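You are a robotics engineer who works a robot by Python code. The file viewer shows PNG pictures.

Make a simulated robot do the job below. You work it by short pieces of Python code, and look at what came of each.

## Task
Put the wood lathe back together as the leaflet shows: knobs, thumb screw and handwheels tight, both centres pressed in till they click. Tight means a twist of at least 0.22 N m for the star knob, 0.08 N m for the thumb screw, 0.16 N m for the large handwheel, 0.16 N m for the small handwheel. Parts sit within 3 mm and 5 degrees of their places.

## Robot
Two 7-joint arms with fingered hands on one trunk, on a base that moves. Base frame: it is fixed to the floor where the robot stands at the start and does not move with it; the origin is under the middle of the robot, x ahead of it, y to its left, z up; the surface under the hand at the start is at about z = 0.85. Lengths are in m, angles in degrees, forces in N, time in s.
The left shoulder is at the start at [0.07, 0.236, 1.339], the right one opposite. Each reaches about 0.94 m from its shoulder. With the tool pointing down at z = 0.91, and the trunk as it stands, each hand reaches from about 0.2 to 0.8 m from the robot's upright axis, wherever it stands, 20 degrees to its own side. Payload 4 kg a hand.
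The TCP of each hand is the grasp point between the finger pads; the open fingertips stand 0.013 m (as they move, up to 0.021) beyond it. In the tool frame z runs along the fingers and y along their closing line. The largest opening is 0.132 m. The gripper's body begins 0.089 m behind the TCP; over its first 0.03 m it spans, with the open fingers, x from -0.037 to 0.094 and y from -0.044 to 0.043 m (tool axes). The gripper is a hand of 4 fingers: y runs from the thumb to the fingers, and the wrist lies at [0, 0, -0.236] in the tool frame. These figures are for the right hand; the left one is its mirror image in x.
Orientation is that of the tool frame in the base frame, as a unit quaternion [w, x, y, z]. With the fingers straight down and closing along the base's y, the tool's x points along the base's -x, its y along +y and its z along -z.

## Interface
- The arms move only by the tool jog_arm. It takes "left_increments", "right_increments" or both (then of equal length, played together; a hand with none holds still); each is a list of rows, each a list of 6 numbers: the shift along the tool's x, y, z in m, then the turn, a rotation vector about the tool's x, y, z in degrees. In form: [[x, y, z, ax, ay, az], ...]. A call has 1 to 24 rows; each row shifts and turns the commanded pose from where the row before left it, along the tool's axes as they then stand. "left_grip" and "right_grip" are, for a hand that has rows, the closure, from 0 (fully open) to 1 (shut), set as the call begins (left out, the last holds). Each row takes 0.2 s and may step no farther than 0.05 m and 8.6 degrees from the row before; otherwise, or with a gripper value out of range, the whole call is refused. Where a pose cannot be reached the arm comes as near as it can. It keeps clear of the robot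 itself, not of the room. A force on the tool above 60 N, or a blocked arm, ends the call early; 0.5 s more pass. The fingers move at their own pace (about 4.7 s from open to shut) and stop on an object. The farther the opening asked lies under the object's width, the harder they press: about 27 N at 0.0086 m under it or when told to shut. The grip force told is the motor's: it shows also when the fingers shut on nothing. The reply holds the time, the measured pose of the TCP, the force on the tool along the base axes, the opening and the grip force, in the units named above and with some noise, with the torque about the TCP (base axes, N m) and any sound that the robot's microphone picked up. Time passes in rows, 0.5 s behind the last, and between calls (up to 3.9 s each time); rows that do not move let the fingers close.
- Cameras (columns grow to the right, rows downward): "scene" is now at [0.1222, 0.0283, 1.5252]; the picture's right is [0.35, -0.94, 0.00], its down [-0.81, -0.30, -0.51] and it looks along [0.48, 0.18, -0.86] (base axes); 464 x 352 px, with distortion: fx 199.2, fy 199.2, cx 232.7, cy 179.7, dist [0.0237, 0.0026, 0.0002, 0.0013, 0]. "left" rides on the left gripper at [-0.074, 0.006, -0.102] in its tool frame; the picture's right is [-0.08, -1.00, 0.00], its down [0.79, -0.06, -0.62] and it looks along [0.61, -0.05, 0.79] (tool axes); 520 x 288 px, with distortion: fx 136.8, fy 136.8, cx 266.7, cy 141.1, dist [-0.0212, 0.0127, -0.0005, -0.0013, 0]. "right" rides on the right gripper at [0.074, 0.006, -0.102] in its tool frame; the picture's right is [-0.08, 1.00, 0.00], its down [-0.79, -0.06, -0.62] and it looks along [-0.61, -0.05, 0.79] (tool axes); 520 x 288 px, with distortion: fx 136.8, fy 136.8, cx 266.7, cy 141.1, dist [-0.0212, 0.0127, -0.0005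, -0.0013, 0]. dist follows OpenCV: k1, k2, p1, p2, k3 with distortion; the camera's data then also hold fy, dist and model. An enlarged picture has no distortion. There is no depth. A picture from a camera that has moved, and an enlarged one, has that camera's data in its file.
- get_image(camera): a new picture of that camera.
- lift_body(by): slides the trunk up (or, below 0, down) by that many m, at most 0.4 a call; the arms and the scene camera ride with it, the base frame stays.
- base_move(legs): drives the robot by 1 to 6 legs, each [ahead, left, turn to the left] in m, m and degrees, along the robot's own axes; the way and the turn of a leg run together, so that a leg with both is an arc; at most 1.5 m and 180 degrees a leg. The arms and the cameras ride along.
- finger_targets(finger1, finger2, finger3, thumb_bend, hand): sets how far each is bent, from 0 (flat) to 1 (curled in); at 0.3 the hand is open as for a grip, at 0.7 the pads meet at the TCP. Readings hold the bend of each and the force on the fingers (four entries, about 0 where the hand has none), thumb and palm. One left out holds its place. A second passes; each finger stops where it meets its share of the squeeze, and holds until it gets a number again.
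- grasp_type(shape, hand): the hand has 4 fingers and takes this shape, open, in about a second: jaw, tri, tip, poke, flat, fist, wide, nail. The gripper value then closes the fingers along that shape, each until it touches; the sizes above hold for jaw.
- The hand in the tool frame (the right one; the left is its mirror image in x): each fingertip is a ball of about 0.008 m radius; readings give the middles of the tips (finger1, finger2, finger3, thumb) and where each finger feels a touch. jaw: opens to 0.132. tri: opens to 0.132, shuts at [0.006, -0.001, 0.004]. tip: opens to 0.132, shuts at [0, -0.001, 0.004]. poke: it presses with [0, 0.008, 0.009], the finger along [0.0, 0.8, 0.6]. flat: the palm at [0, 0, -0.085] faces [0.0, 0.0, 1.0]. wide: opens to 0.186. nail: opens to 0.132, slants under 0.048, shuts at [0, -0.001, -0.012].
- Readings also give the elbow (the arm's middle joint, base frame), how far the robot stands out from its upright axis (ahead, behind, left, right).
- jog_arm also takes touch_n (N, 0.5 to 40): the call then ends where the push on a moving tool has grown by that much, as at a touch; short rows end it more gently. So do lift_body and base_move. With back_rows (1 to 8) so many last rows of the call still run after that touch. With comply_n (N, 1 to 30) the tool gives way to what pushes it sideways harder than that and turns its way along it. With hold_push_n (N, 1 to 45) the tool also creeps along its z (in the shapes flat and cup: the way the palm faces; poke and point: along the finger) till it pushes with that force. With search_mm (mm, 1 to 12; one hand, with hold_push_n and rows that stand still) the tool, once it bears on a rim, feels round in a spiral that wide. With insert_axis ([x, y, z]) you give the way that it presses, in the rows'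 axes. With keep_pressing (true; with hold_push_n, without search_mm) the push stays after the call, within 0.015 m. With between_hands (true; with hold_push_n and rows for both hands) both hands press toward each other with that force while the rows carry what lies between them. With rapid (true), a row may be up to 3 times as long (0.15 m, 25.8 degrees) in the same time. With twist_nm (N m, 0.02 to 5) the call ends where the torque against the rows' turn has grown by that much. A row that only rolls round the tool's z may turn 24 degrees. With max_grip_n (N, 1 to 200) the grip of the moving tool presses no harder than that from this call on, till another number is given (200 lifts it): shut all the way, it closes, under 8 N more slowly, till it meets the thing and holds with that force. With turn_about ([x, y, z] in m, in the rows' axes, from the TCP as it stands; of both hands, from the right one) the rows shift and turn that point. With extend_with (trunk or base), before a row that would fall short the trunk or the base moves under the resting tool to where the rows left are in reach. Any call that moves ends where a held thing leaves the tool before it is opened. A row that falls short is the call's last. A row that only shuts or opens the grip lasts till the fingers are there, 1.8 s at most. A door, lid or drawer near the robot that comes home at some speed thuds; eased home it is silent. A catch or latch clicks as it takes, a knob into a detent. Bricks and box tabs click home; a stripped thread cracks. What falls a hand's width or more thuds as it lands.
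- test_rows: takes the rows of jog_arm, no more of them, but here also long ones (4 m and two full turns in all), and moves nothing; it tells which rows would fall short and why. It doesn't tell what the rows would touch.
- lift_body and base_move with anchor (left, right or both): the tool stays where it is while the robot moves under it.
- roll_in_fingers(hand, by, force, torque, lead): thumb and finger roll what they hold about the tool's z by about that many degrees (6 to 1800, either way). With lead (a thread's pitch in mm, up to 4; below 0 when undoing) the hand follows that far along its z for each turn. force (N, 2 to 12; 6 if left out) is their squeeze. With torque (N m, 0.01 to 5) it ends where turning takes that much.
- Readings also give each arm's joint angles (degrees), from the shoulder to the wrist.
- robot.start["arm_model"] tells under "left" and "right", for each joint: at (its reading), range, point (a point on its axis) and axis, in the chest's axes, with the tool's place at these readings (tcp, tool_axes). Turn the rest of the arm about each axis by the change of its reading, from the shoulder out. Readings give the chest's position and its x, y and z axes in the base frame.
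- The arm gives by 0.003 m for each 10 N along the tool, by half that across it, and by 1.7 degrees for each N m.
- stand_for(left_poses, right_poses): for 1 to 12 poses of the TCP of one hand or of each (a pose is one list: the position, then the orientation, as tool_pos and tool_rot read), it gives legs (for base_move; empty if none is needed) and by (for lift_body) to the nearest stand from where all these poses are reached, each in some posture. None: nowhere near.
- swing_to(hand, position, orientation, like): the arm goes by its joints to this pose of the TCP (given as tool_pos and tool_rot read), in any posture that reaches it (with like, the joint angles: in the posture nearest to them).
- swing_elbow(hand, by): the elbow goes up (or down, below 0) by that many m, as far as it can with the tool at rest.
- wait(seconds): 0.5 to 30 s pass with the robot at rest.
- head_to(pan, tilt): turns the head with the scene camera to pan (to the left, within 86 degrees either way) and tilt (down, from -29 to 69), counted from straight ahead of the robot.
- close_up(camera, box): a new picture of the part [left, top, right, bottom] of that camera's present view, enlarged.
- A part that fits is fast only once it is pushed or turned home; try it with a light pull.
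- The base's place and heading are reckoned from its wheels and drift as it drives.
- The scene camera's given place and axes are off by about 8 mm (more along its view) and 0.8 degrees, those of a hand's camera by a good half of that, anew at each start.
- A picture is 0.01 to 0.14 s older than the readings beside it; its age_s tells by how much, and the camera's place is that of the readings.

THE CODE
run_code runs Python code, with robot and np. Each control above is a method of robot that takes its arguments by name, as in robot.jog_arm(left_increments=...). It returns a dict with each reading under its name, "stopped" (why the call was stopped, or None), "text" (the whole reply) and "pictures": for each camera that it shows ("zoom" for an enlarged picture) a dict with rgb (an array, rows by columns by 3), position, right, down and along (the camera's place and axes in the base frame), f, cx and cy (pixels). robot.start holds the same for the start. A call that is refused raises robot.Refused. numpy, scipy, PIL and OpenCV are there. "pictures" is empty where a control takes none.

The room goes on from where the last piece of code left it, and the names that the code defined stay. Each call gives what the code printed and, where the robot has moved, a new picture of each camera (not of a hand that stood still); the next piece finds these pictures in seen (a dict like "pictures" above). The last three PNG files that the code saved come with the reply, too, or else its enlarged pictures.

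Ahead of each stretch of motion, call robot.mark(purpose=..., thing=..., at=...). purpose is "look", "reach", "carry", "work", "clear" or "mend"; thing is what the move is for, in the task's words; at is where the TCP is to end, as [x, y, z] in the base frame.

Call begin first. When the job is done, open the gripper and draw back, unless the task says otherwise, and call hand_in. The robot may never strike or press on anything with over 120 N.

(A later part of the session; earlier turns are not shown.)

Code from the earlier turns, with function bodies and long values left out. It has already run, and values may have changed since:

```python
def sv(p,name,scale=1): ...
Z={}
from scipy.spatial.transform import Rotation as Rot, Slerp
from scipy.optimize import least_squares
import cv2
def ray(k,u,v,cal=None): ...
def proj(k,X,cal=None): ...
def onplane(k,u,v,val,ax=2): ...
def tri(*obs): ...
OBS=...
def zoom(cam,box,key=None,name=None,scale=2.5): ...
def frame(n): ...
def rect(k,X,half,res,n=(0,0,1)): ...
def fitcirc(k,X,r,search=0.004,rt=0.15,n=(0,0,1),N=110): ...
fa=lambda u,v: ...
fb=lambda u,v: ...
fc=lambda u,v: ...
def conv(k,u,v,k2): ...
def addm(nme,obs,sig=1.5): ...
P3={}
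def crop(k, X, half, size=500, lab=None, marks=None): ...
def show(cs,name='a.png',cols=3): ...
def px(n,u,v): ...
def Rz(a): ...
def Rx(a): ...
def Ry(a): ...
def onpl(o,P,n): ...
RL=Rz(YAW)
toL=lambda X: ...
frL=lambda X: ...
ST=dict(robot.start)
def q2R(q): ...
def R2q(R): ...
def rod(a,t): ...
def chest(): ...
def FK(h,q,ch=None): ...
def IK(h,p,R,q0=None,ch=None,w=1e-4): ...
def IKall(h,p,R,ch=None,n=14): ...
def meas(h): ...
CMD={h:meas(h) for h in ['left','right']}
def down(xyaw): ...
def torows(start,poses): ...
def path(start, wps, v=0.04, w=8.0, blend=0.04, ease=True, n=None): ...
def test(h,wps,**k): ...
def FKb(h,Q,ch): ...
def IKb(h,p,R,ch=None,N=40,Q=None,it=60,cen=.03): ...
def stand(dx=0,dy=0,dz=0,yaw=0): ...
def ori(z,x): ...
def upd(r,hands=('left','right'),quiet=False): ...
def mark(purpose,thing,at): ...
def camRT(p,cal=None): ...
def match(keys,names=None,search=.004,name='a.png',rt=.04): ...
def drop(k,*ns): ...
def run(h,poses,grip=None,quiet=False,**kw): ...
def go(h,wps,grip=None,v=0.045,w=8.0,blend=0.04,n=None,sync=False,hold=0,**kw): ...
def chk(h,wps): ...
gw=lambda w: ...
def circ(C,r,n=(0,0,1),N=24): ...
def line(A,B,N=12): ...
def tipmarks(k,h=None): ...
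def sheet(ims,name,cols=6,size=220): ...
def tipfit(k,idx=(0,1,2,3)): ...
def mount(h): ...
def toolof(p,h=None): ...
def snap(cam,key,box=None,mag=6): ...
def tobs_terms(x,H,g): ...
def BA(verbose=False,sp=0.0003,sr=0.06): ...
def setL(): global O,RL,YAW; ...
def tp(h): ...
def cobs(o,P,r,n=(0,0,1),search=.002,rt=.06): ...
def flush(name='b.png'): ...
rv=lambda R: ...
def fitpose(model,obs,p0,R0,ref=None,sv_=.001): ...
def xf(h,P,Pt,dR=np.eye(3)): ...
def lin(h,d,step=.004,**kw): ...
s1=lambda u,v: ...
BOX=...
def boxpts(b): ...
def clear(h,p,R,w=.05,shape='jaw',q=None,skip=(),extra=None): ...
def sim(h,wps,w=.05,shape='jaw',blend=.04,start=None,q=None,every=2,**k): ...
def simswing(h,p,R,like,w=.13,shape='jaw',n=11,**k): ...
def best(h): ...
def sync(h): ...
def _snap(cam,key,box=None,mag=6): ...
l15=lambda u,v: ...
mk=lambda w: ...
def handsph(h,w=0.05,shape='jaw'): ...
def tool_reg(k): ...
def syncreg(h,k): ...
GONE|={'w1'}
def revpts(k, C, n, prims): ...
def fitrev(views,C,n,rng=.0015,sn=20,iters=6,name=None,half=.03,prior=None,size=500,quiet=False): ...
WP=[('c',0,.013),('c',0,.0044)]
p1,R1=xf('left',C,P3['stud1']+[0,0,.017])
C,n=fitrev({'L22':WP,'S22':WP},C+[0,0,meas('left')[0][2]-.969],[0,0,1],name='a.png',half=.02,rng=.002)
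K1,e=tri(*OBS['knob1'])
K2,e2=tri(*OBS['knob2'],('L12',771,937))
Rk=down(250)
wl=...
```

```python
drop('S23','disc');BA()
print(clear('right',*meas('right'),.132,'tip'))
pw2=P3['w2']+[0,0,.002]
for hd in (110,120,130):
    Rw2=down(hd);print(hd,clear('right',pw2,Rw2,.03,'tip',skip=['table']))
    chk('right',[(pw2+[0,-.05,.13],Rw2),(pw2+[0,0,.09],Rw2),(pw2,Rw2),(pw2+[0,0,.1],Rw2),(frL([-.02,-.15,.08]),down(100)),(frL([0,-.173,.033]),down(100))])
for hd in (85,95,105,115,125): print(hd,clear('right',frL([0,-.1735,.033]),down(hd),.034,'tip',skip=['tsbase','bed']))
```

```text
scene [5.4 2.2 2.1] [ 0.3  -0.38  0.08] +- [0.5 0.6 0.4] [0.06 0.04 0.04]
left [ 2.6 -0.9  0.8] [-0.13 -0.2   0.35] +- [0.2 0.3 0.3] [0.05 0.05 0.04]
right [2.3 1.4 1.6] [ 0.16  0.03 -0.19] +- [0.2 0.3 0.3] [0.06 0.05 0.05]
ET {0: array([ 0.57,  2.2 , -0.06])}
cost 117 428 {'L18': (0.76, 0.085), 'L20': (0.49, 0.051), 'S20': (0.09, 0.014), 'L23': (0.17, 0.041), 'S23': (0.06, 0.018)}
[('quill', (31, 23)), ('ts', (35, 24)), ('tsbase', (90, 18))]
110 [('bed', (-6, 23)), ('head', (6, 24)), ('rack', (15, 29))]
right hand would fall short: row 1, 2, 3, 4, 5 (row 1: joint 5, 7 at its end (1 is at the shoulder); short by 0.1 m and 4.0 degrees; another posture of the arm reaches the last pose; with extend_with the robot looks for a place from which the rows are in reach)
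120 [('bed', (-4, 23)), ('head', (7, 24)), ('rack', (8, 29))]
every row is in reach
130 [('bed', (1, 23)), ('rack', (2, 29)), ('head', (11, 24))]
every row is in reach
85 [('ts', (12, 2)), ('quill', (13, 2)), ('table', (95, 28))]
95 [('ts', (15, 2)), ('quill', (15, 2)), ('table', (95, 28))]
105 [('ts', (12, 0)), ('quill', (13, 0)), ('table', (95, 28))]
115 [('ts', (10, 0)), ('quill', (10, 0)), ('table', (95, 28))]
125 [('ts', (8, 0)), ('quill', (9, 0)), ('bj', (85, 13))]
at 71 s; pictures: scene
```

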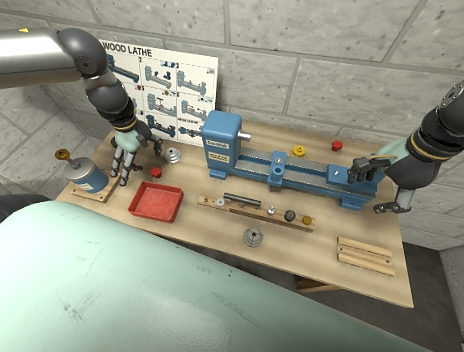

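```python
BOX['footL']=([-.068,.158,-.08],[.068,.222,-.05]);BOX['footR']=([-.068,-.282,-.08],[.068,-.218,-.05])
for hd in (255,265,275,285): print(hd,clear('right',pw2,down(hd),.034,'tip',skip=['table']))
for z,w in ((.033,.034),(.05,.044)):
    print([(hd,clear('right',frL([0,-.1735,z]),down(hd),w,'tip',skip=['tsbase','bed'])[0][1][0]) for hd in range(5,365,15)])
Rw2=down(270)
wr=[(frL([-.16,-.02,.1]),down(200)),(pw2+[0,-.01,.115],down(262)),(pw2+[0,0,.075],Rw2),(pw2+[0,0,.018],Rw2)]
chk('right',wr+[(pw2,Rw2),(pw2+[0,0,.11],Rw2),(frL([-.05,-.15,.09]),down(230)),(frL([0,-.173,.033]),down(230))])
q=sim('right',wr,.05,'tip')
print('left elbow',ST['left_elbow'],meas('left')[0])
```

```text
255 [('rack', (13, 28)), ('bar', (17, 28)), ('footL', (40, 29))]
265 [('rack', (17, 28)), ('bar', (19, 28)), ('footL', (35, 32))]
275 [('bar', (22, 28)), ('rack', (22, 28)), ('footL', (32, 32))]
285 [('rack', (18, 18)), ('bar', (20, 18)), ('footL', (32, 32))]
[(5, -8), (20, -11), (35, -11), (50, -11), (65, 1), (80, 11), (95, 15), (110, 11), (125, 8), (140, 7), (155, -2), (170, -8), (185, -10), (200, -8), (215, -2), (230, 7), (245, 8), (260, 1), (275, 0), (290, 0), (305, 2), (320, -11), (335, -11), (350, -11)]
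[(5, -10), (20, -11), (35, -11), (50, -11), (65, 1), (80, 15), (95, 26), (110, 23), (125, 20), (140, 10), (155, -3), (170, -10), (185, -11), (200, -10), (215, -3), (230, 9), (245, 20), (260, 18), (275, 17), (290, 16), (305, 2), (320, -11), (335, -11), (350, -11)]
every row is in reach
0 [-0.115 -0.194  0.119] [ 130   38 -122  127  -67   21  140] 17 [('quill', (45, 23)), ('ts', (48, 24)), ('tsbase', (102, 23))]
2 [-0.124 -0.158  0.115] [ 130   33 -122  128  -63   21  132] 15 [('sock', (80, 13)), ('quill', (100, 27)), ('ts', (101, 25))]
4 [-0.133 -0.123  0.111] [ 129   27 -120  129  -61   21  123] 15 [('sock', (59, 13)), ('bj', (96, 13)), ('live', (101, 18))]
6 [-0.142 -0.088  0.108] [ 128   22 -118  128  -59   21  113] 15 [('sock', (52, 23)), ('bj', (91, 23)), ('live', (95, 18))]
8 [-0.151 -0.053  0.104] [ 128   16 -116  127  -57   21  103] 16 [('sock', (74, 23)), ('live', (90, 28)), ('bar', (92, 18))]
10 [-0.157 -0.015  0.098] [ 127   10 -114  124  -56   21   92] 19 [('bar', (77, 18)), ('sock', (77, 28)), ('live', (84, 28))]
12 [-0.158  0.022  0.09 ] [ 125    3 -113  120  -55   21   80] 23 [('sock', (59, 28)), ('bar', (70, 18)), ('bj', (82, 28))]
14 [-0.155  0.062  0.08 ] [ 124   -3 -112  114  -55   21   66] 19 [('sock', (48, 29)), ('bar', (58, 28)), ('bj', (70, 28))]
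16 [-0.153  0.102  0.07 ] [ 121   -9 -111  108  -56   22   51] 13 [('bar', (51, 28)), ('head', (66, 0)), ('sock', (68, 29))]
18 [-0.151  0.142  0.048] [ 117  -16 -110   99  -58   21   34] 7 [('bar', (33, 28)), ('head', (42, 30)), ('bed', (74, 29))]
20 [-0.15   0.15  -0.023] [ 104  -18 -113   94  -62   11   22] 4 [('bar', (20, 28)), ('rack', (25, 28)), ('table', (39, 28))]
21 [-0.15   0.15  -0.036] [ 101  -18 -112   92  -64    9   20] 4 [('bar', (20, 28)), ('rack', (22, 28)), ('table', (26, 28))]
left elbow [0.162, 0.7722, 1.3062] [0.3852 0.6075 0.9436]
at 71 s; pictures: scene
```

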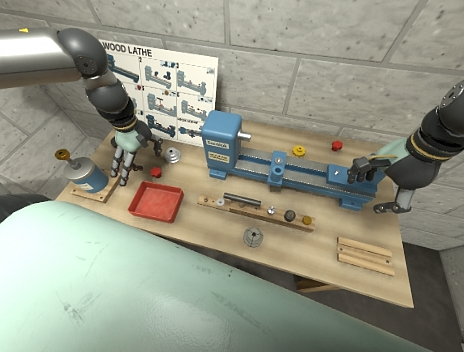

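```python
Rw2=down(274);wr=wr[:2]+[(p,Rw2) for p,R in wr[2:]]
mark('reach','washer',pw2)
upd(robot.grasp_type(shape='tip',hand='right'),quiet=True);sync('right')
r=go('right',wr,grip=gw(.036),w=8.4)
snap('right','R24',[120,0,400,220]);match(['R24'],['w2','scrA','scrC','scrD','pulley','nose'],search=.003,name='b.png')
print(best('right')[0]-pw2,ST['right_fingertips'])
show([crop('R24',pw2,.09,800,marks=tipmarks('R24')+[circ(P3['w2'],.013)])])
```

```text
t 77.3 stopped: None {"right joints allow a turn about the tool's z of": [160.0, -60.0]}
  right pos [0.3597 0.3564 0.8889] L [-0.1508  0.1492 -0.0368] err mm [-0.5 -0.8 -0.8] deg [-0.2 -0.1 -0.2] F [-0.1, 0.2, -0.4] M [0.02, 0.01, 0.0] w 0.0374 g 0.0 [0.0, 0.0, 0.0, 0.0, 0.0, 0.0] q [ 104  -18 -114   95  -60   11   19]
[-0.0003 -0.0005  0.0177] [[0.0236, 0.1033, -0.0124], [-0.0001, 0.0261, 0.0047], [-0.0225, 0.1019, -0.0099], [0.0, -0.028, 0.003]]
at 77 s; pictures: scene, right, b.png, a.png
```

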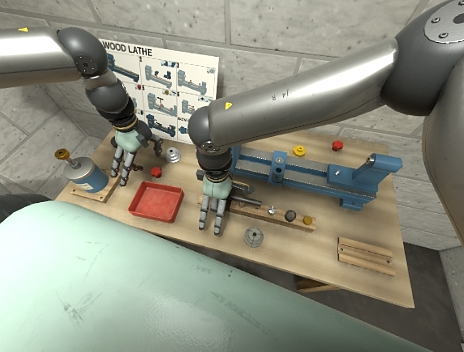

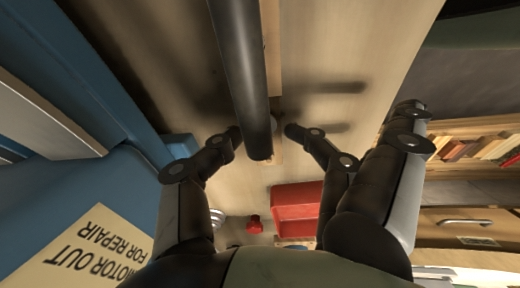

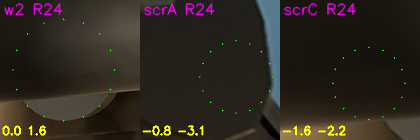

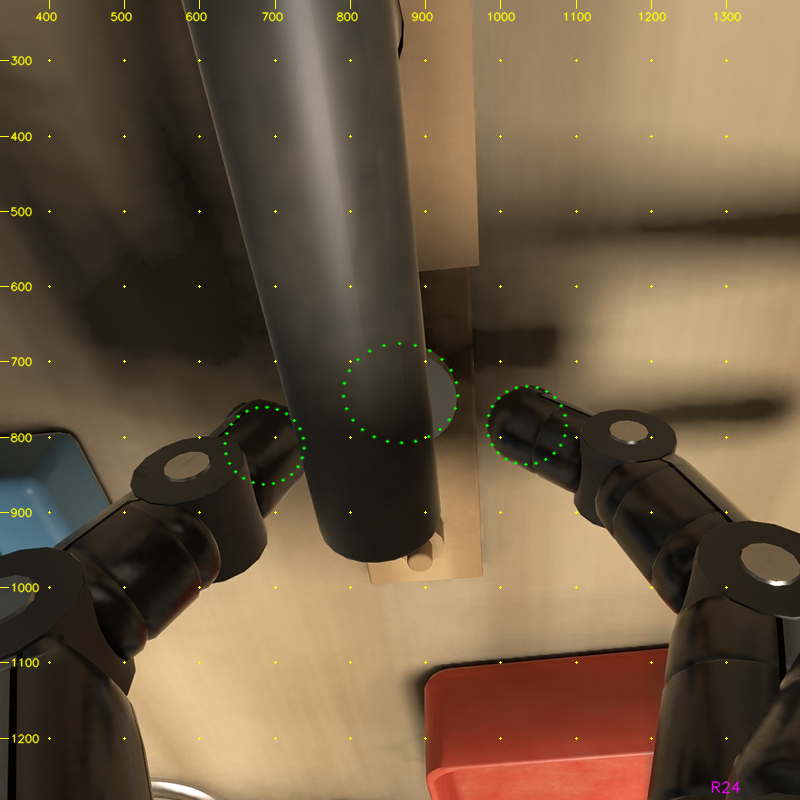

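```python
drop('R24','w2','scrA','scrC');sync('right')
r=go('right',[(pw2+[0,.0003,0],Rw2)],grip=gw(.031),n=3)
r=run('right',[CMD['right']],grip=gw(.015),max_grip_n=8)
if .018<ST['right_width']<.026:
    GONE|={'w2'};Rs2=down(240);ph=P3['stud2']+[0,0,.031]
    wr=[(pw2+[0,0,.06],Rw2),(pw2+[-.002,-.002,.115],Rw2),(frL([-.13,-.06,.095]),down(255)),(frL([-.03,-.16,.1]),Rs2),(ph+[0,0,.02],Rs2),(ph,Rs2)]
    sim('right',wr,.026,'tip',extra=[[0,0,.004,.013]],every=1,blend=.03)
```

```text
t 78.4 stopped: None {"right joints allow a turn about the tool's z of": [160.0, -50.0]}
  right pos [0.3602 0.3572 0.8729] L [-0.1503  0.15   -0.0528] err mm [-0.  -0.3  1.2] deg [ 0.2  0.2 -0.2] F [-0.4, -0.9, -0.1] M [-0.03, -0.01, 0.0] w 0.0296 g 0.2 [0.0, 0.0, 0.1, 0.1, 0.0, 0.0] q [ 102  -19 -116   93  -59   10   18]
t 79.7 stopped: None {'left_mean force': [0.06, -0.11, -0.02], 'right_mean force': [-0.07, 0.02, 0.1], 'right_touch': [None, [0.0015, 0.0116, 0.0046], None, [-0.0016, -0.0129, 0.0028]], "right joints allow a turn about the tool's z of": [160.0, -50.0]}
  right pos [0.3603 0.3572 0.8731] L [-0.1502  0.15   -0.0526] err mm [ 0.1 -0.3  1.4] deg [ 0.2  0.2 -0.2] F [-0.6, -0.3, -0.8] M [0.0, -0.01, 0.0] w 0.022 g 8.2 [0.0, 6.8, 0.1, 0.0, 6.4, 0.1] q [ 102  -19 -116   93  -59   10   18]
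0 [-0.15  0.15 -0.03] [ 102  -18 -112   93  -63   10   17] 5 [('bar', (2, 33)), ('rack', (18, 33)), ('table', (28, 33))]
1 [-0.151  0.15   0.014] [ 109  -17 -109   96  -64   15   19] 6 [('bar', (2, 33)), ('head', (45, 30)), ('rack', (48, 33))]
2 [-0.151  0.143  0.053] [ 116  -15 -108   99  -62   20   21] 8 [('bar', (28, 33)), ('head', (46, 30)), ('spindle', (80, 30))]
3 [-0.148  0.107  0.068] [ 119   -9 -109  105  -60   21   25] 13 [('bar', (42, 33)), ('head', (48, 30)), ('spindle', (76, 30))]
4 [-0.143  0.064  0.075] [ 121   -2 -111  112  -58   21   28] 20 [('bar', (49, 33)), ('sock', (49, 29)), ('bj', (69, 28))]
5 [-0.139  0.02   0.082] [ 123    4 -113  117  -57   21   30] 26 [('sock', (33, 29)), ('bar', (56, 33)), ('bj', (61, 28))]
6 [-0.134 -0.023  0.089] [ 125   11 -115  121  -57   20   30] 23 [('sock', (38, 28)), ('bj', (66, 28)), ('live', (76, 33))]
7 [-0.122 -0.064  0.095] [ 126   17 -118  123  -58   21   29] 21 [('sock', (61, 28)), ('live', (79, 33)), ('bj', (82, 28))]
8 [-0.094 -0.096  0.097] [ 126   21 -121  119  -60   22   25] 24 [('sock', (78, 33)), ('bed', (87, 28)), ('live', (87, 18))]
9 [-0.062 -0.128  0.098] [ 125   24 -123  114  -61   23   22] 22 [('quill', (56, 30)), ('ts', (62, 30)), ('tsbase', (68, 28))]
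10 [-0.028 -0.159  0.097] [ 124   25 -125  107  -63   24   18] 21 [('quill', (23, 32)), ('ts', (28, 30)), ('tsbase', (62, 33))]
11 [ 0.    -0.173  0.077] [ 120   25 -126  100  -63   23   12] 20 [('quill', (17, 29)), ('ts', (18, 30)), ('tsbase', (42, 33))]
12 [ 0.    -0.173  0.065] [ 118   25 -125  100  -63   21   12] 20 [('ts', (18, 30)), ('quill', (18, 32)), ('tsbase', (30, 33))]
at 80 s; pictures: scene, right
```

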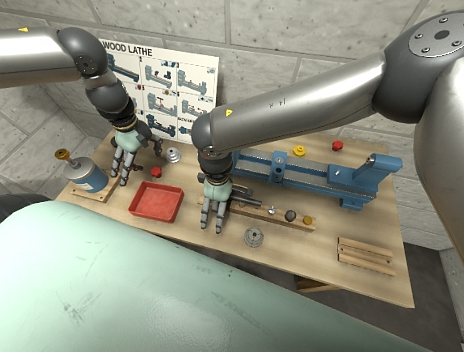

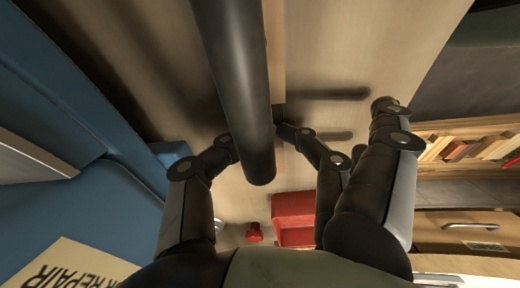

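```python
wr=[(pw2+[0,0,.018],Rw2),(pw2+RL@[0,.008,.04],Rw2),(pw2+RL@[0,.008,.11],Rw2)]+wr[2:]
mark('carry','washer',frL([0,-.173,.033]))
r=go('right',wr,v=.03,blend=.025)
snap('right','R25',[200,60,330,200]);snap('scene','S25',[240,130,400,250])
match(['S25'],['crack','live','thumb','stud2','stud1','scrB','yhub'],search=.002,name='b.png');match(['R25'],['stud2'],search=.003,name='c.png')
show([crop('R25',ph,.045,750),crop('S25',ph,.05,750)])
```

```text
t 84.0 stopped: None {'right_touch': [None, [0.0008, 0.012, 0.0053], None, [-0.0022, -0.0132, 0.0039]], "right joints allow a turn about the tool's z of": [160.0, -190.0]}
  right pos [0.5404 0.0481 0.9884] L [ 0.0007 -0.1744  0.0627] err mm [ 0.5 -1.  -1.9] deg [ 0.3 -0.1  0. ] F [0.2, 0.1, 0.1] M [-0.01, -0.01, 0.0] w 0.022 g 5.8 [0.1, 4.6, 0.0, 0.0, 4.6, 0.0] q [ 114   28 -118  100  -70   18   10]
at 84 s; pictures: scene, right, b.png, c.png, a.png
```

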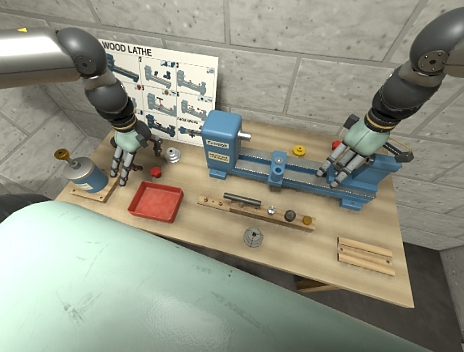

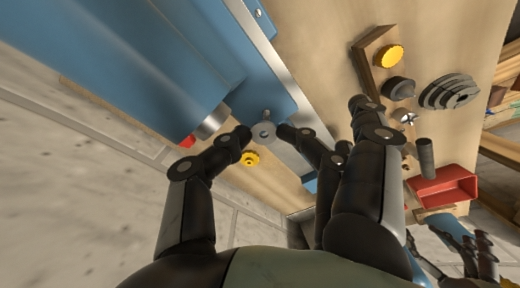

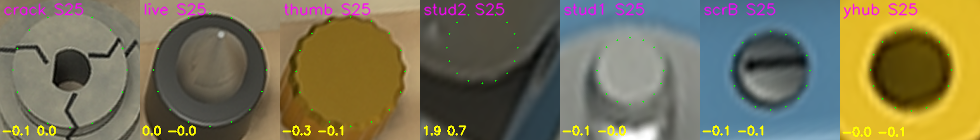

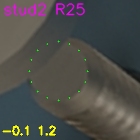

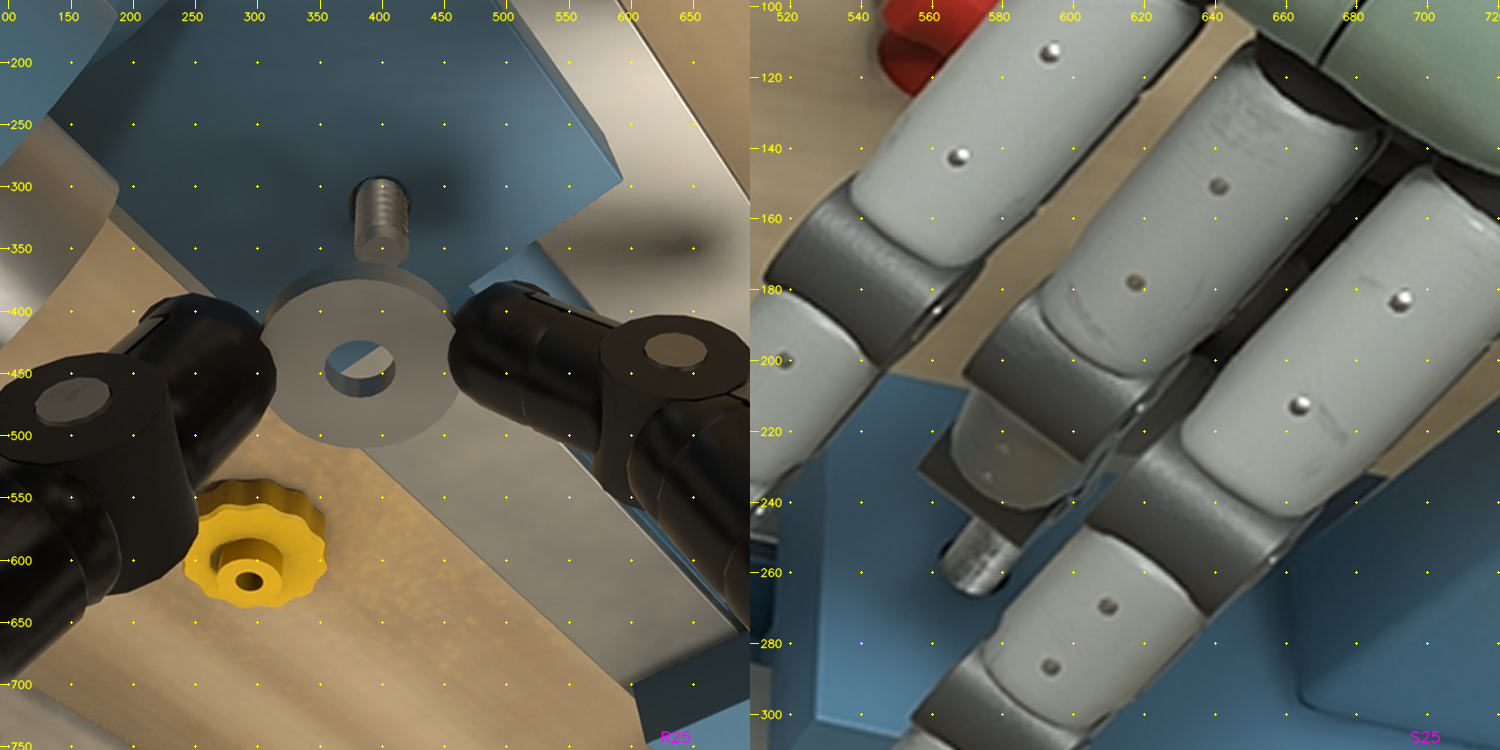

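```python
drop('S25','stud2');drop('R25','stud2')
snap('right','R25',[180,0,480,200]);match(['R25'],['scrB','yhub','thumb','crack','live'],search=.003,name='b.png');BA(['stud2'])
fitrev({'L20':WP},frL([-.0015,.0004,.0626]),[0,0,1])
C,n=fitrev({'R25':WP},tool_reg('R25')[0]-[0,0,.002],[0,0,1],rng=.002)
zS=P3['stud2'][2];SP=[('c',0,.0029),('l',-.012,-.002,.0039)]
S,_=fitrev({'R25':SP},P3['stud2'],[0,0,1],sn=.05,rng=.001,prior=lambda c,n:[(c[2]-zS)/.00005])
show([crop('R25',(C+S)/2,.022,700,marks=[revpts('R25',C,n,WP)[0],revpts('R25',S,[0,0,1],SP)[0]])]);print(toL(tool_reg('R25')[0]))
```

```text
scene [5.4 2.2 2.3] [ 0.31 -0.4   0.07] +- [0.5 0.6 0.4] [0.05 0.04 0.04]
left [ 2.5 -0.9  0.7] [-0.13 -0.2   0.34] +- [0.2 0.3 0.3] [0.05 0.05 0.04]
right [2.2 1.3 1.4] [ 0.15  0.04 -0.18] +- [0.2 0.2 0.3] [0.06 0.05 0.05]
ET {0: array([ 0.69,  2.33, -0.04])}
stud2 [0.54   0.0494 0.9594] L [ 0.0004 -0.1731  0.0337] [0.3 0.2 0.5] {'S13': 0.2, 'S15': 0.1, 'L15': 0.1, 'S20': 0.2, 'S23': 0.1}
cost 132 450 {'S20': (0.08, 0.015), 'L23': (0.17, 0.042), 'S23': (0.06, 0.019), 'R25': (0.53, 0.038), 'S25': (0.06, 0.011)}
fitrev L [-0.0015  0.0006  0.0626] nL [-0.009 -0.001  1.   ] rms 0.2 [87]
fitrev L [ 0.0026 -0.1736  0.061 ] nL [0.006 0.02  1.   ] rms 0.17 [83]
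fitrev L [ 0.     -0.1726  0.0337] nL [-0.  0.  1.] rms 0.39 [57]
[ 0.0018 -0.1738  0.0634]
at 84 s; pictures: b.png, a.png
```

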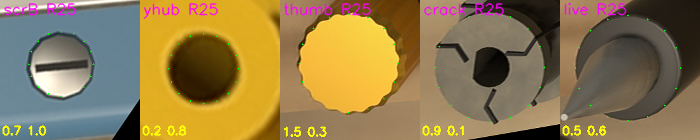

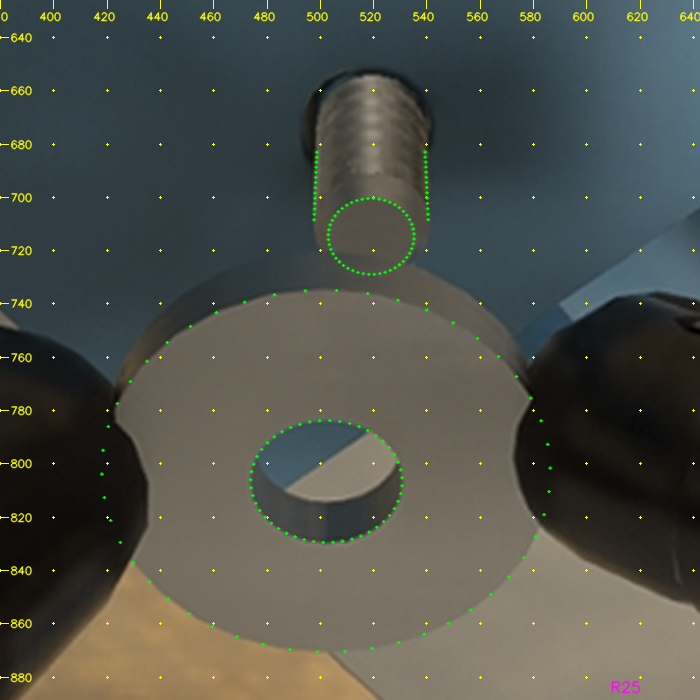

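```python
S=(S+P3['stud2'])/2
p1,R1=xf('right',C,S+[0,0,.018])
r=run('right',[(p1-[0,0,z],R1) for z in (0,.006,.010,.0115,.0135,.0155,.0175,.0195,.0212)],touch_n=2.5)
snap('right','R26',[230,95,305,165]);show([crop('R26',meas('right')[0],.025,600)])
```

```text
t 86.3 stopped: None {'right_touch': [None, [0.0002, 0.0125, 0.0054], None, [-0.0031, -0.0137, 0.0039]], "right joints allow a turn about the tool's z of": [160.0, -190.0]}
  right pos [0.5396 0.0493 0.9602] L [ 0.     -0.1731  0.0345] err mm [ 2.2 -0.3  0.4] deg [ 0.3 -0.1  0. ] F [-0.7, 0.3, -0.2] M [0.0, 0.01, -0.01] w 0.022 g 5.9 [0.0, 4.7, 0.2, 0.1, 4.7, 0.0] q [ 110   28 -119  100  -68   14   10]
at 86 s; pictures: scene, right, a.png
```

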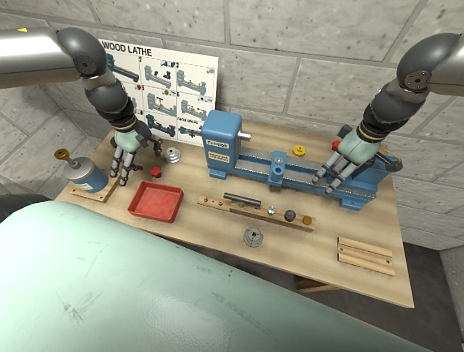

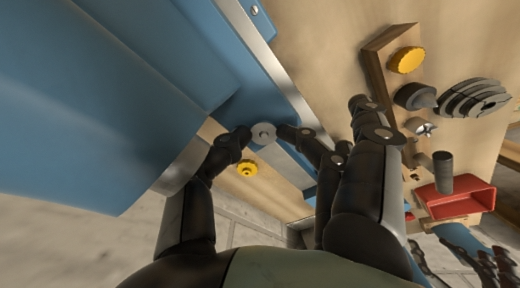

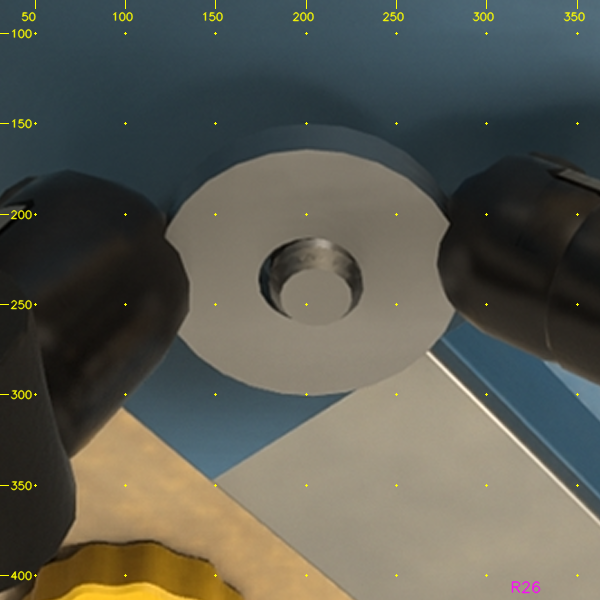

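```python
def fitcurve(ks,fn,x0,scale,rng=.002,iters=7,prior=None):
    x=np.array(x0,float)
    for k in ks:
        if 'fl' not in Z[k]: Z[k]['fl']=cv2.GaussianBlur(np.sqrt(Z[k]['rgb'].astype(np.float32)+4),(0,0),.8)
    for it in range(iters):
        D=[]
        for k in ks:
            P=fn(x,0);uv=proj(k,P);tv=proj(k,fn(x,1e-3))-uv;nv=np.stack([-tv[:,1],tv[:,0]],1);nv/=np.linalg.norm(nv,axis=1,keepdims=True)+1e-12
            R,t=camRT(Z[k]);sc=Z[k]['f']/((P.mean(0)-t)@R[:,2]);rr=max(1.6,rng*sc*.6**it);s=np.arange(-rr-.5,rr+.51,.25)
            xy=(uv[:,None]+s[None,:,None]*nv[:,None]).astype(np.float32);pf=cv2.remap(Z[k]['fl'],xy[...,0],xy[...,1],cv2.INTER_CUBIC)
            g=np.linalg.norm(pf[:,4:]-pf[:,:-4],axis=-1);j=g.argmax(1);gm=g.max(1);ok=(j>0)&(j<g.shape[1]-1)&(gm>.2)
            D.append((k,ok,(uv+s[2:-2][j][:,None]*nv)[ok],nv[ok],np.minimum(gm[ok]/1.5,1)**.5))
        def f(y):
            P=fn(y,0);r=np.concatenate([((proj(k,P[ok])-q)*nv).sum(1)*w for k,ok,q,nv,w in D]);s_=max(.6,3*.5**it)
            return np.r_[np.sign(r)*s_*np.sqrt(np.log1p((r/s_)**2)),(y-x0)/np.array(scale),[] if prior is None else prior(y)]
        s=least_squares(f,x,x_scale=scale);x=s.x
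    print('rms',np.sqrt((s.fun**2).mean()).round(2),[int(d[1].sum()) for d in D]);return x
TH=np.linspace(0,2*np.pi,96,endpoint=False)
def star(x,e,m=6,B=np.eye(3)):
    t=TH+e;r=x[3]+x[4]*np.cos(m*(t-x[5]))+x[6]*np.cos(2*m*(t-x[5]));R=B@Rot.from_rotvec([x[7],x[8],0]).as_matrix()
    return x[:3]+np.stack([r*np.cos(t),r*np.sin(t),0*t],1)@R.T
SS=[.01]*3+[.003,.002,.5,.001,1e-4,1e-4]
k1=fitcurve(['S0','L0','L1','S23','L23'],star,[*(K1+[.0005,.002,0]),.0163,.0014,np.radians(97),0,0,0],SS);print(k1,np.degrees(k1[5]))
k2=fitcurve(['S0','R0','L12','S15','S6','R1'],star,[K2[0]-.004,K2[1]+.001,k1[2],*k1[3:5],np.radians(4),k1[6],0,0],[.01,.01,.001,1e-5,1e-5,.5,1e-5,1e-4,1e-4],rng=.003);print(k2,np.degrees(k2[5]))
mk=lambda k:[star(k,0),star(k,0)-[0,0,.013],circ(k[:3]-[0,0,.032],.0105)]
show([crop(k,k1[:3]-[0,0,.012],.035,375,marks=mk(k1)) for k in ['S0','R0','S23','L23']]+[crop(k,k2[:3]-[0,0,.012],.035,375,marks=mk(k2)) for k in ['S0','R0','L12','S15']],cols=4)
```

```text
rms 0.36 [85, 83, 96, 80, 88]
[ 0.3857  0.6093  0.881   0.0163  0.0015  1.7291 -0.      0.     -0.    ] 99.07293309531467
rms 0.38 [69, 80, 58, 79, 80, 82]
[ 0.726   0.0348  0.8806  0.0163  0.0015  0.1075 -0.     -0.     -0.    ] 6.157690833801879
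at 86 s; pictures: a.png
```

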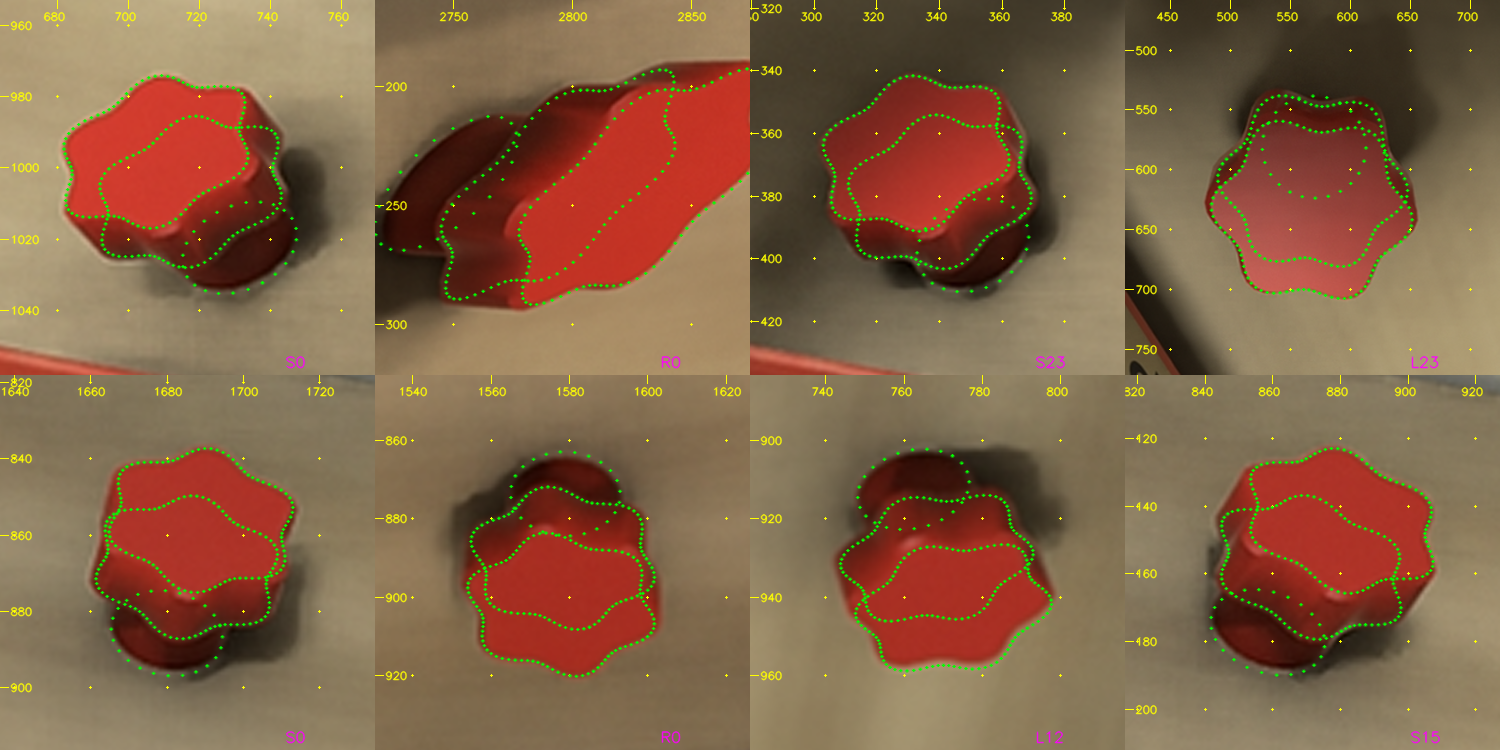

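```python
X,e=tri(fa(432,359),conv('l1',957,445,'L0'));X2,e2=tri(fa(586,387),conv('l1',1230,421,'L0'));X3,e3=tri(fa(353,475),conv('l1',1025,638,'L0'));print(toL(X),e,toL(X2),e2,toL(X3),e3)
BOX['tray']=([toL(X3)[0]-.003,toL(X2)[1]-.005,-.08],[toL(X)[0]+.003,toL(X)[1]+.005,toL(X)[2]+.001]);BOX['mbase']=([-.25,.515,-.08],[-.133,.64,-.055]);BOX['pulley']=([-.035,.355,-.08],[.021,.411,-.041])
pk1=np.array([k1[0],k1[1],.8785]);pk2=np.array([k2[0],k2[1],.8785]);Rk1=down(219);Rk2=down(246)
print(clear('left',pk1,Rk1,.044,'tip',skip=['table']),clear('right',pk2,Rk2,.044,'tip',skip=['table']))
wr=[(frL([0,-.173,.085]),Rs2),(pk2+[-.03,0,.135],Rk2),(pk2+[0,0,.1],Rk2),(pk2+[0,0,.03],Rk2)]
chk('right',wr+[(pk2,Rk2)]);sim('right',wr+[(pk2,Rk2)],.044,'tip',every=1)
print([(hd,clear('left',frL([0,0,.05]),down(hd),.04,'tip',skip=['bj','bed'])[0][1][0]) for hd in range(5,365,15)])
```

```text
[-0.154   0.4095 -0.035 ] [0.5897 0.5897] [-0.1463  0.2764 -0.0319] [0.5246 0.5246] [-0.2568  0.4071 -0.036 ] [0.4834 0.4834]
[('mbase', (18, 13)), ('tray', (22, 19)), ('pulley', (32, 29))] [('bed', (32, 13)), ('wall', (32, 30)), ('footR', (39, 13))]
right hand would fall short: row 5 (row 5: joint 3 at its end (1 is at the shoulder); short by 0.03 m and 0.0 degrees; another posture of the arm reaches the last pose; with extend_with the robot looks for a place from which the rows are in reach)
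0 [ 0.    -0.173  0.055] [ 115   26 -123  100  -65   19   12] 19 [('quill', (17, 31)), ('ts', (18, 30)), ('tsbase', (23, 28))]
1 [ 0.011 -0.175  0.08 ] [ 119   24 -125   98  -65   23   10] 19 [('ts', (25, 29)), ('quill', (27, 28)), ('tsbase', (48, 28))]
2 [ 0.049 -0.182  0.086] [ 118   20 -127   88  -65   27    3] 19 [('quill', (44, 18)), ('ts', (48, 16)), ('tsbase', (55, 18))]
3 [ 0.089 -0.19   0.087] [ 115   16 -128   76  -66   31   -5] 18 [('quill', (37, 15)), ('ts', (41, 15)), ('tsbase', (63, 18))]
4 [ 0.131 -0.197  0.087] [ 112   10 -131   60  -68   37  -15] 15 [('quill', (43, 14)), ('ts', (46, 14)), ('tsbase', (69, 13))]
5 [ 0.164 -0.203  0.075] [ 106    2 -137   41  -69   45  -25] 9 [('wall', (52, 30)), ('ts', (60, 13)), ('quill', (60, 13))]
6 [ 0.181 -0.204  0.047] [ 101   -3 -146   31  -63   53  -24] 1 [('wall', (36, 30)), ('tsbase', (55, 13)), ('bed', (58, 13))]
7 [ 0.184 -0.205  0.001] [  95   -4 -147   27  -58   53  -21] -13 [('wall', (32, 30)), ('bed', (33, 13)), ('tsbase', (46, 13))]
8 [ 0.184 -0.205 -0.035] [  91   -5 -147   25  -54   53  -18] -32 [('table', (26, 28)), ('bed', (32, 13)), ('wall', (32, 30))]
9 [ 0.184 -0.205 -0.047] [  90   -6 -147   24  -52   53  -17] -42 [('table', (14, 28)), ('bed', (32, 13)), ('wall', (32, 30))]
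[(5, 34), (20, 32), (35, 23), (50, 12), (65, 1), (80, -4), (95, -5), (110, -5), (125, 1), (140, 11), (155, 8), (170, 3), (185, 7), (200, 3), (215, 7), (230, 13), (245, 3), (260, -3), (275, -4), (290, -3), (305, 2), (320, 12), (335, 23), (350, 32)]
at 86 s; pictures: scene
```

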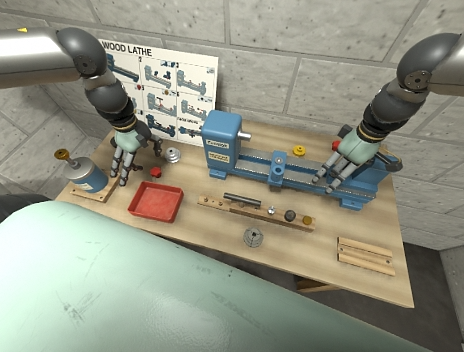

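```python
mark('clear','washer',frL([0,-.173,.085]))
run('right',[CMD['right']],grip=gw(.033),quiet=True);sync('right');sync('left')
def both(pl,pr,lg=None,rg=None,quiet=False,**kw):
    n=max(len(pl),len(pr));pl=pl+[pl[-1]]*(n-len(pl));pr=pr+[pr[-1]]*(n-len(pr));rl=torows(CMD['left'],pl);rr=torows(CMD['right'],pr)
    for i in range(0,n,24):
        a=dict(left_increments=rl[i:i+24],right_increments=rr[i:i+24])
        if i==0 and lg is not None: a['left_grip']=float(lg)
        if i==0 and rg is not None: a['right_grip']=float(rg)
        r=robot.jog_arm(**a,**kw);j=min(i+24,n)-1;CMD['left']=pl[j];CMD['right']=pr[j];upd(r,quiet=quiet or (i+24<n and not r['stopped']))
        if r['stopped']:
            for h in CMD: CMD[h]=meas(h)
            break
    return r
mark('reach','star knob',pk1)
r=both(path(CMD['left'],[(pk1+[0,0,.022],Rk1)],n=9),path(CMD['right'],[(frL([0,-.173,.09]),Rs2),(frL([.16,-.2,.085]),Rk2)],n=9),lg=gw(.042),rg=gw(.042))
snap('left','L27',[200,50,370,190]);snap('scene','S27',[130,120,400,250])
match(['L27','S27'],['pulley','stud1','crack','live','thumb','scrA','scrB'],search=.003,name='b.png')
show([crop('L27',pk1,.045,600,marks=tipmarks('L27')+[star(k1,0)]),crop('S27',P3['stud2'],.05,600)])
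```

```text
t 90.9 stopped: None {"left joints allow a turn about the tool's z of": [70.0, -270.0], "right joints allow a turn about the tool's z of": [210.0, -160.0]}
  left pos [0.3858 0.6109 0.9   ] L [-0.1014  0.4002 -0.0257] err mm [ 0.1  1.6 -0.5] deg [-0.2 -0.2  0.3] F [-0.1, 0.6, 0.4] M [0.03, 0.0, 0.0] w 0.0411 g 0.1 [0.0, 0.1, 0.0, 0.0, 0.0, 0.0] q [ 118   78 -132  122  -74   -4  -99]
  right pos [0.7014 0.0364 1.0088] L [ 0.1599 -0.2009  0.0831] err mm [ 0.  -0.9 -1.9] deg [-0.3  0.1 -0.3] F [-0.1, 0.5, 0.1] M [-0.03, 0.01, 0.02] w 0.0402 g 0.1 [0.0, 0.1, 0.1, 0.1, 0.0, 0.0] q [ 108    5 -134   47  -70   41  -23]
at 91 s; pictures: scene, right, left, b.png, a.png
```

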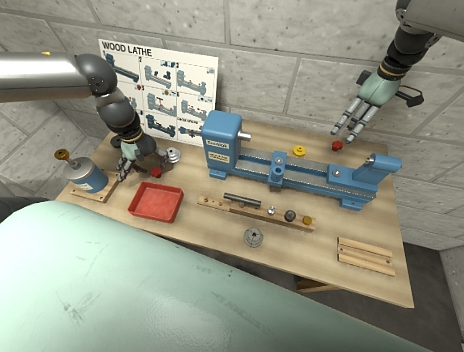

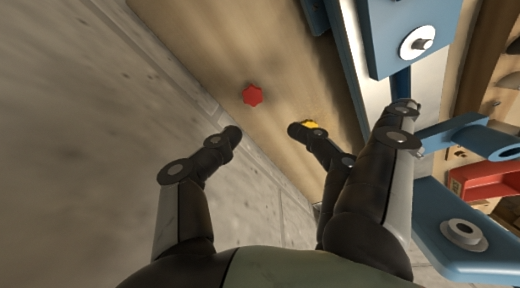

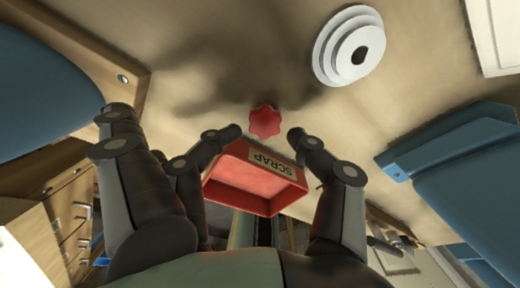

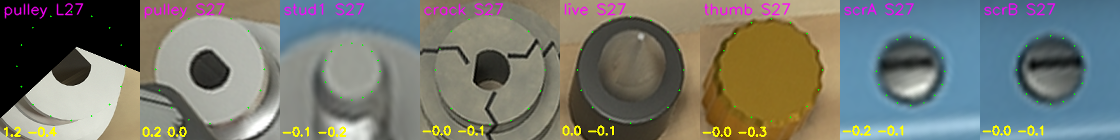

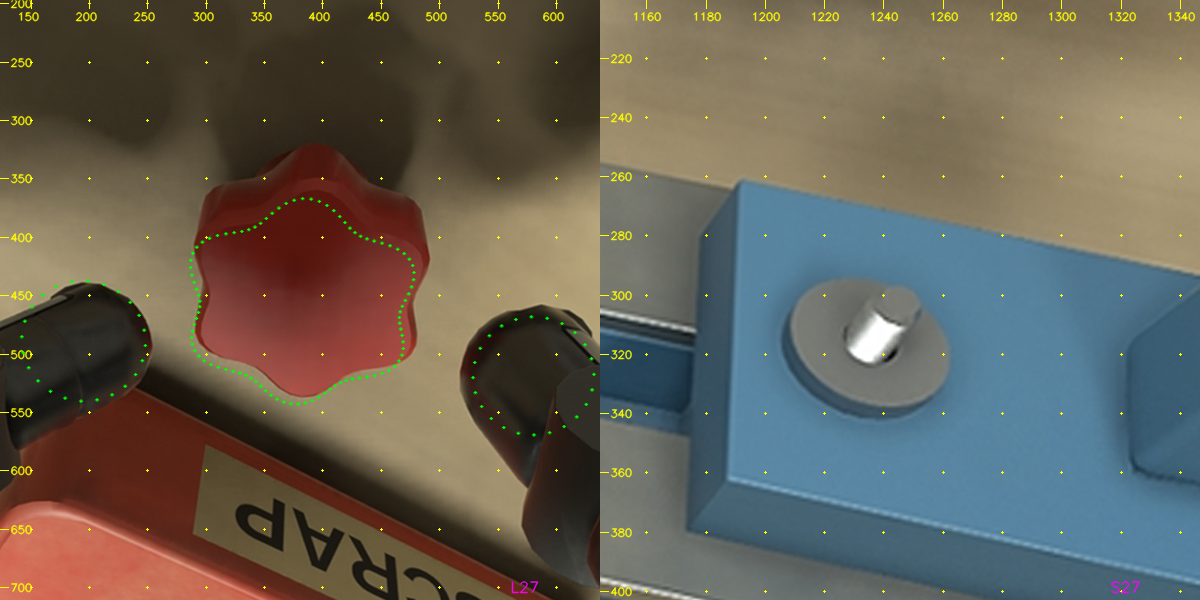

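```python
drop('L27','pulley')
FIX=[.01,.01,1e-5,1e-5,1e-5,.5,1e-5,1e-4,1e-4]
kk=fitcurve(['L27'],star,k1,FIX);d=kk[:3]-Z['L27']['tool'][0];print(kk[:3]-k1[:3],d,np.degrees(kk[5]))
p,R=CMD['left'];r=go('left',[(p+d+[0,0,-.0025],R)],n=3)
r=run('left',[CMD['left']],grip=gw(.015),max_grip_n=12);print(ST['left_fingertips'])
snap('left','L28',[220,90,320,180]);kk=fitcurve(['L28'],star,k1,FIX);t=Z['L28']['tool'];print((kk[:3]-t[0])@t[1])
show([crop('L28',pk1,.04,600,marks=[star(kk,0)])])
```

```text
rms 0.35 [64]
[ 0.002  -0.0002 -0.    ] [ 0.0002 -0.0003 -0.0198] 98.40397999926464
t 91.9 stopped: None {"left joints allow a turn about the tool's z of": [70.0, -270.0]}
  left pos [0.3859 0.6096 0.8786] L [-0.1014  0.3989 -0.0471] err mm [-0.   0.6  0.4] deg [-0.2 -0.1  0.3] F [-0.1, -0.4, 0.0] M [0.01, -0.03, -0.04] w 0.0411 g 0.2 [0.1, 0.0, 0.0, 0.1, 0.0, 0.0] q [ 108   78 -126  121  -72   -6 -100]
t 93.2 stopped: None {'left_mean force': [-0.02, 0.25, 0.3], 'left_touch': [None, [0.0, 0.0171, 0.0045], None, [0.0, -0.0175, 0.0039]], 'right_mean force': [0.05, -0.08, 0.08], "left joints allow a turn about the tool's z of": [70.0, -270.0]}
  left pos [0.3859 0.6097 0.8786] L [-0.1014  0.399  -0.0471] err mm [-0.   0.7  0.4] deg [-0.2 -0.1  0.3] F [0.8, 1.2, 0.1] M [0.0, 0.03, 0.04] w 0.0309 g 11.8 [0.0, 11.9, 0.0, 0.0, 11.9, 0.0] q [ 108   78 -126  121  -72   -6 -100]
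[[-0.0235, 0.0914, -0.0033], [0.0002, 0.0235, 0.0044], [0.0228, 0.0887, -0.0026], [-0.0005, -0.0256, 0.0037]]
rms 0.25 [92]
[ 0.0004 -0.0002 -0.0019]
at 93 s; pictures: scene, left, a.png
```

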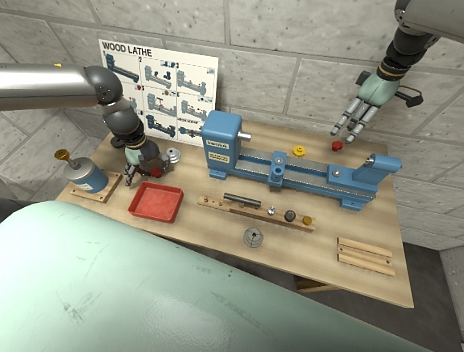

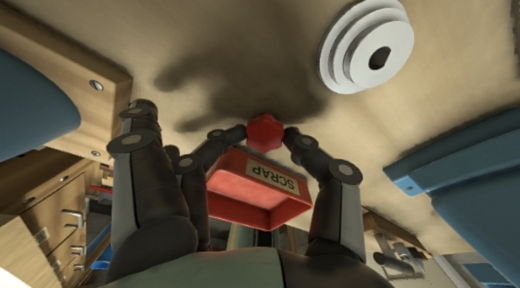

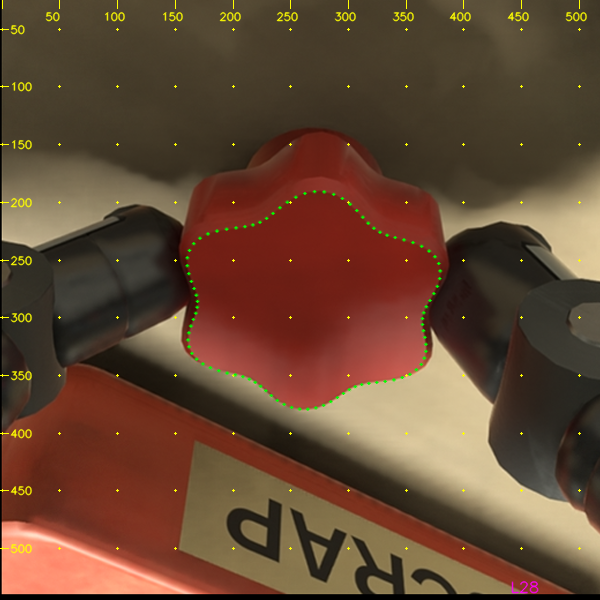

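```python
Rn=down(15);ph=frL([0,0,.078])
wl=[(pk1+[0,0,.06],down(225)),(frL([-.15,.31,.07]),down(258)),(frL([-.15,.12,.095]),down(305)),(frL([-.07,.015,.118]),down(352)),(ph+[0,0,.035],down(12)),(ph,Rn)]
KX=[[0,0,.004,.018],[0,0,.02,.011]]
sim('left',wl,.035,'tip',extra=KX,blend=.035);chk('left',wl+[(ph-[0,0,.03],down(-45))])
```

```text
0 [-0.101  0.399 -0.025] [ 109   79 -122  121  -76   -4  -98] 7 [('table', (20, 35)), ('tray', (27, 18)), ('motor', (35, 13))]
2 [-0.115  0.375  0.028] [ 121   78 -125  129  -82    2  -77] 1 [('tray', (45, 35)), ('motor', (69, 13)), ('table', (72, 35))]
4 [-0.138  0.332  0.056] [ 130   73 -130  137  -81    6  -49] 2 [('tray', (60, 35)), ('head', (89, 30)), ('spindle', (90, 30))]
6 [-0.15   0.279  0.074] [ 132   63 -129  142  -75   10  -20] 1 [('head', (62, 30)), ('tray', (77, 35)), ('spindle', (80, 30))]
8 [-0.15   0.216  0.082] [ 130   49 -125  142  -68   13    9] 1 [('head', (43, 30)), ('spindle', (77, 30)), ('bar', (86, 35))]
10 [-0.15   0.153  0.091] [ 128   37 -120  140  -63   15   36] 4 [('head', (46, 30)), ('bar', (53, 35)), ('spindle', (81, 30))]
12 [-0.137  0.105  0.099] [ 128   28 -118  134  -61   18   55] 10 [('head', (40, 30)), ('bar', (59, 35)), ('spindle', (76, 30))]
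14 [-0.11   0.067  0.107] [ 128   22 -118  125  -60   21   69] 18 [('head', (28, 30)), ('sock', (58, 35)), ('spindle', (61, 30))]
16 [-0.082  0.032  0.114] [ 127   16 -118  116  -59   25   83] 24 [('sock', (29, 35)), ('head', (42, 30)), ('spindle', (50, 29))]
18 [-0.041  0.009  0.116] [ 126   11 -120  106  -59   28   93] 24 [('sock', (27, 35)), ('spindle', (43, 29)), ('head', (60, 30))]
20 [0.    0.    0.091] [ 121    8 -122   96  -60   27  101] 24 [('sock', (36, 34)), ('spindle', (37, 30)), ('bj', (42, 35))]
21 [0.    0.    0.078] [ 119    8 -122   96  -60   26  102] 24 [('bj', (29, 35)), ('sock', (30, 34)), ('spindle', (35, 30))]
every row is in reach
at 93 s; pictures: scene
```

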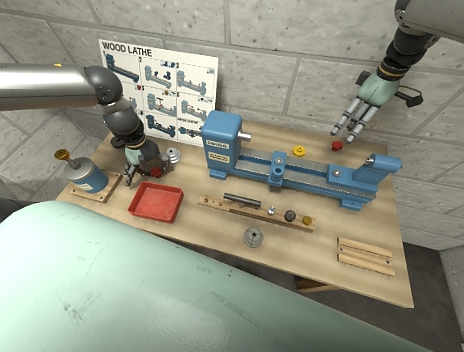

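```python
mark('carry','star knob',frL([0,0,.06]))
r=go('left',wl,v=.04,blend=.035)
snap('left','L29',[210,70,330,180]);snap('scene','S29',[200,130,370,250])
match(['S29'],['stud1','stud2','crack','live','thumb','scrA','scrC'],search=.002,name='b.png');match(['L29'],['stud1'],search=.003,name='c.png')
show([crop('L29',ph-[0,0,.02],.045,700),crop('S29',ph-[0,0,.02],.05,700)])
```

```text
t 98.7 stopped: None {'left_touch': [None, [-0.0001, 0.0169, 0.0047], None, [0.0003, -0.018, 0.0027]], "left joints allow a turn about the tool's z of": [290.0, -80.0]}
  left pos [0.523  0.2235 1.0051] L [-0.0005  0.0019  0.0794] err mm [-0.6  1.8  1.4] deg [-0.1 -0.2  0.1] F [0.0, 0.0, -0.4] M [-0.01, -0.05, 0.04] w 0.0309 g 11.5 [0.0, 11.9, 0.0, 0.0, 11.9, 0.0] q [ 114   11 -113   95  -69   21   98]
at 99 s; pictures: scene, left, b.png, c.png, a.png
```

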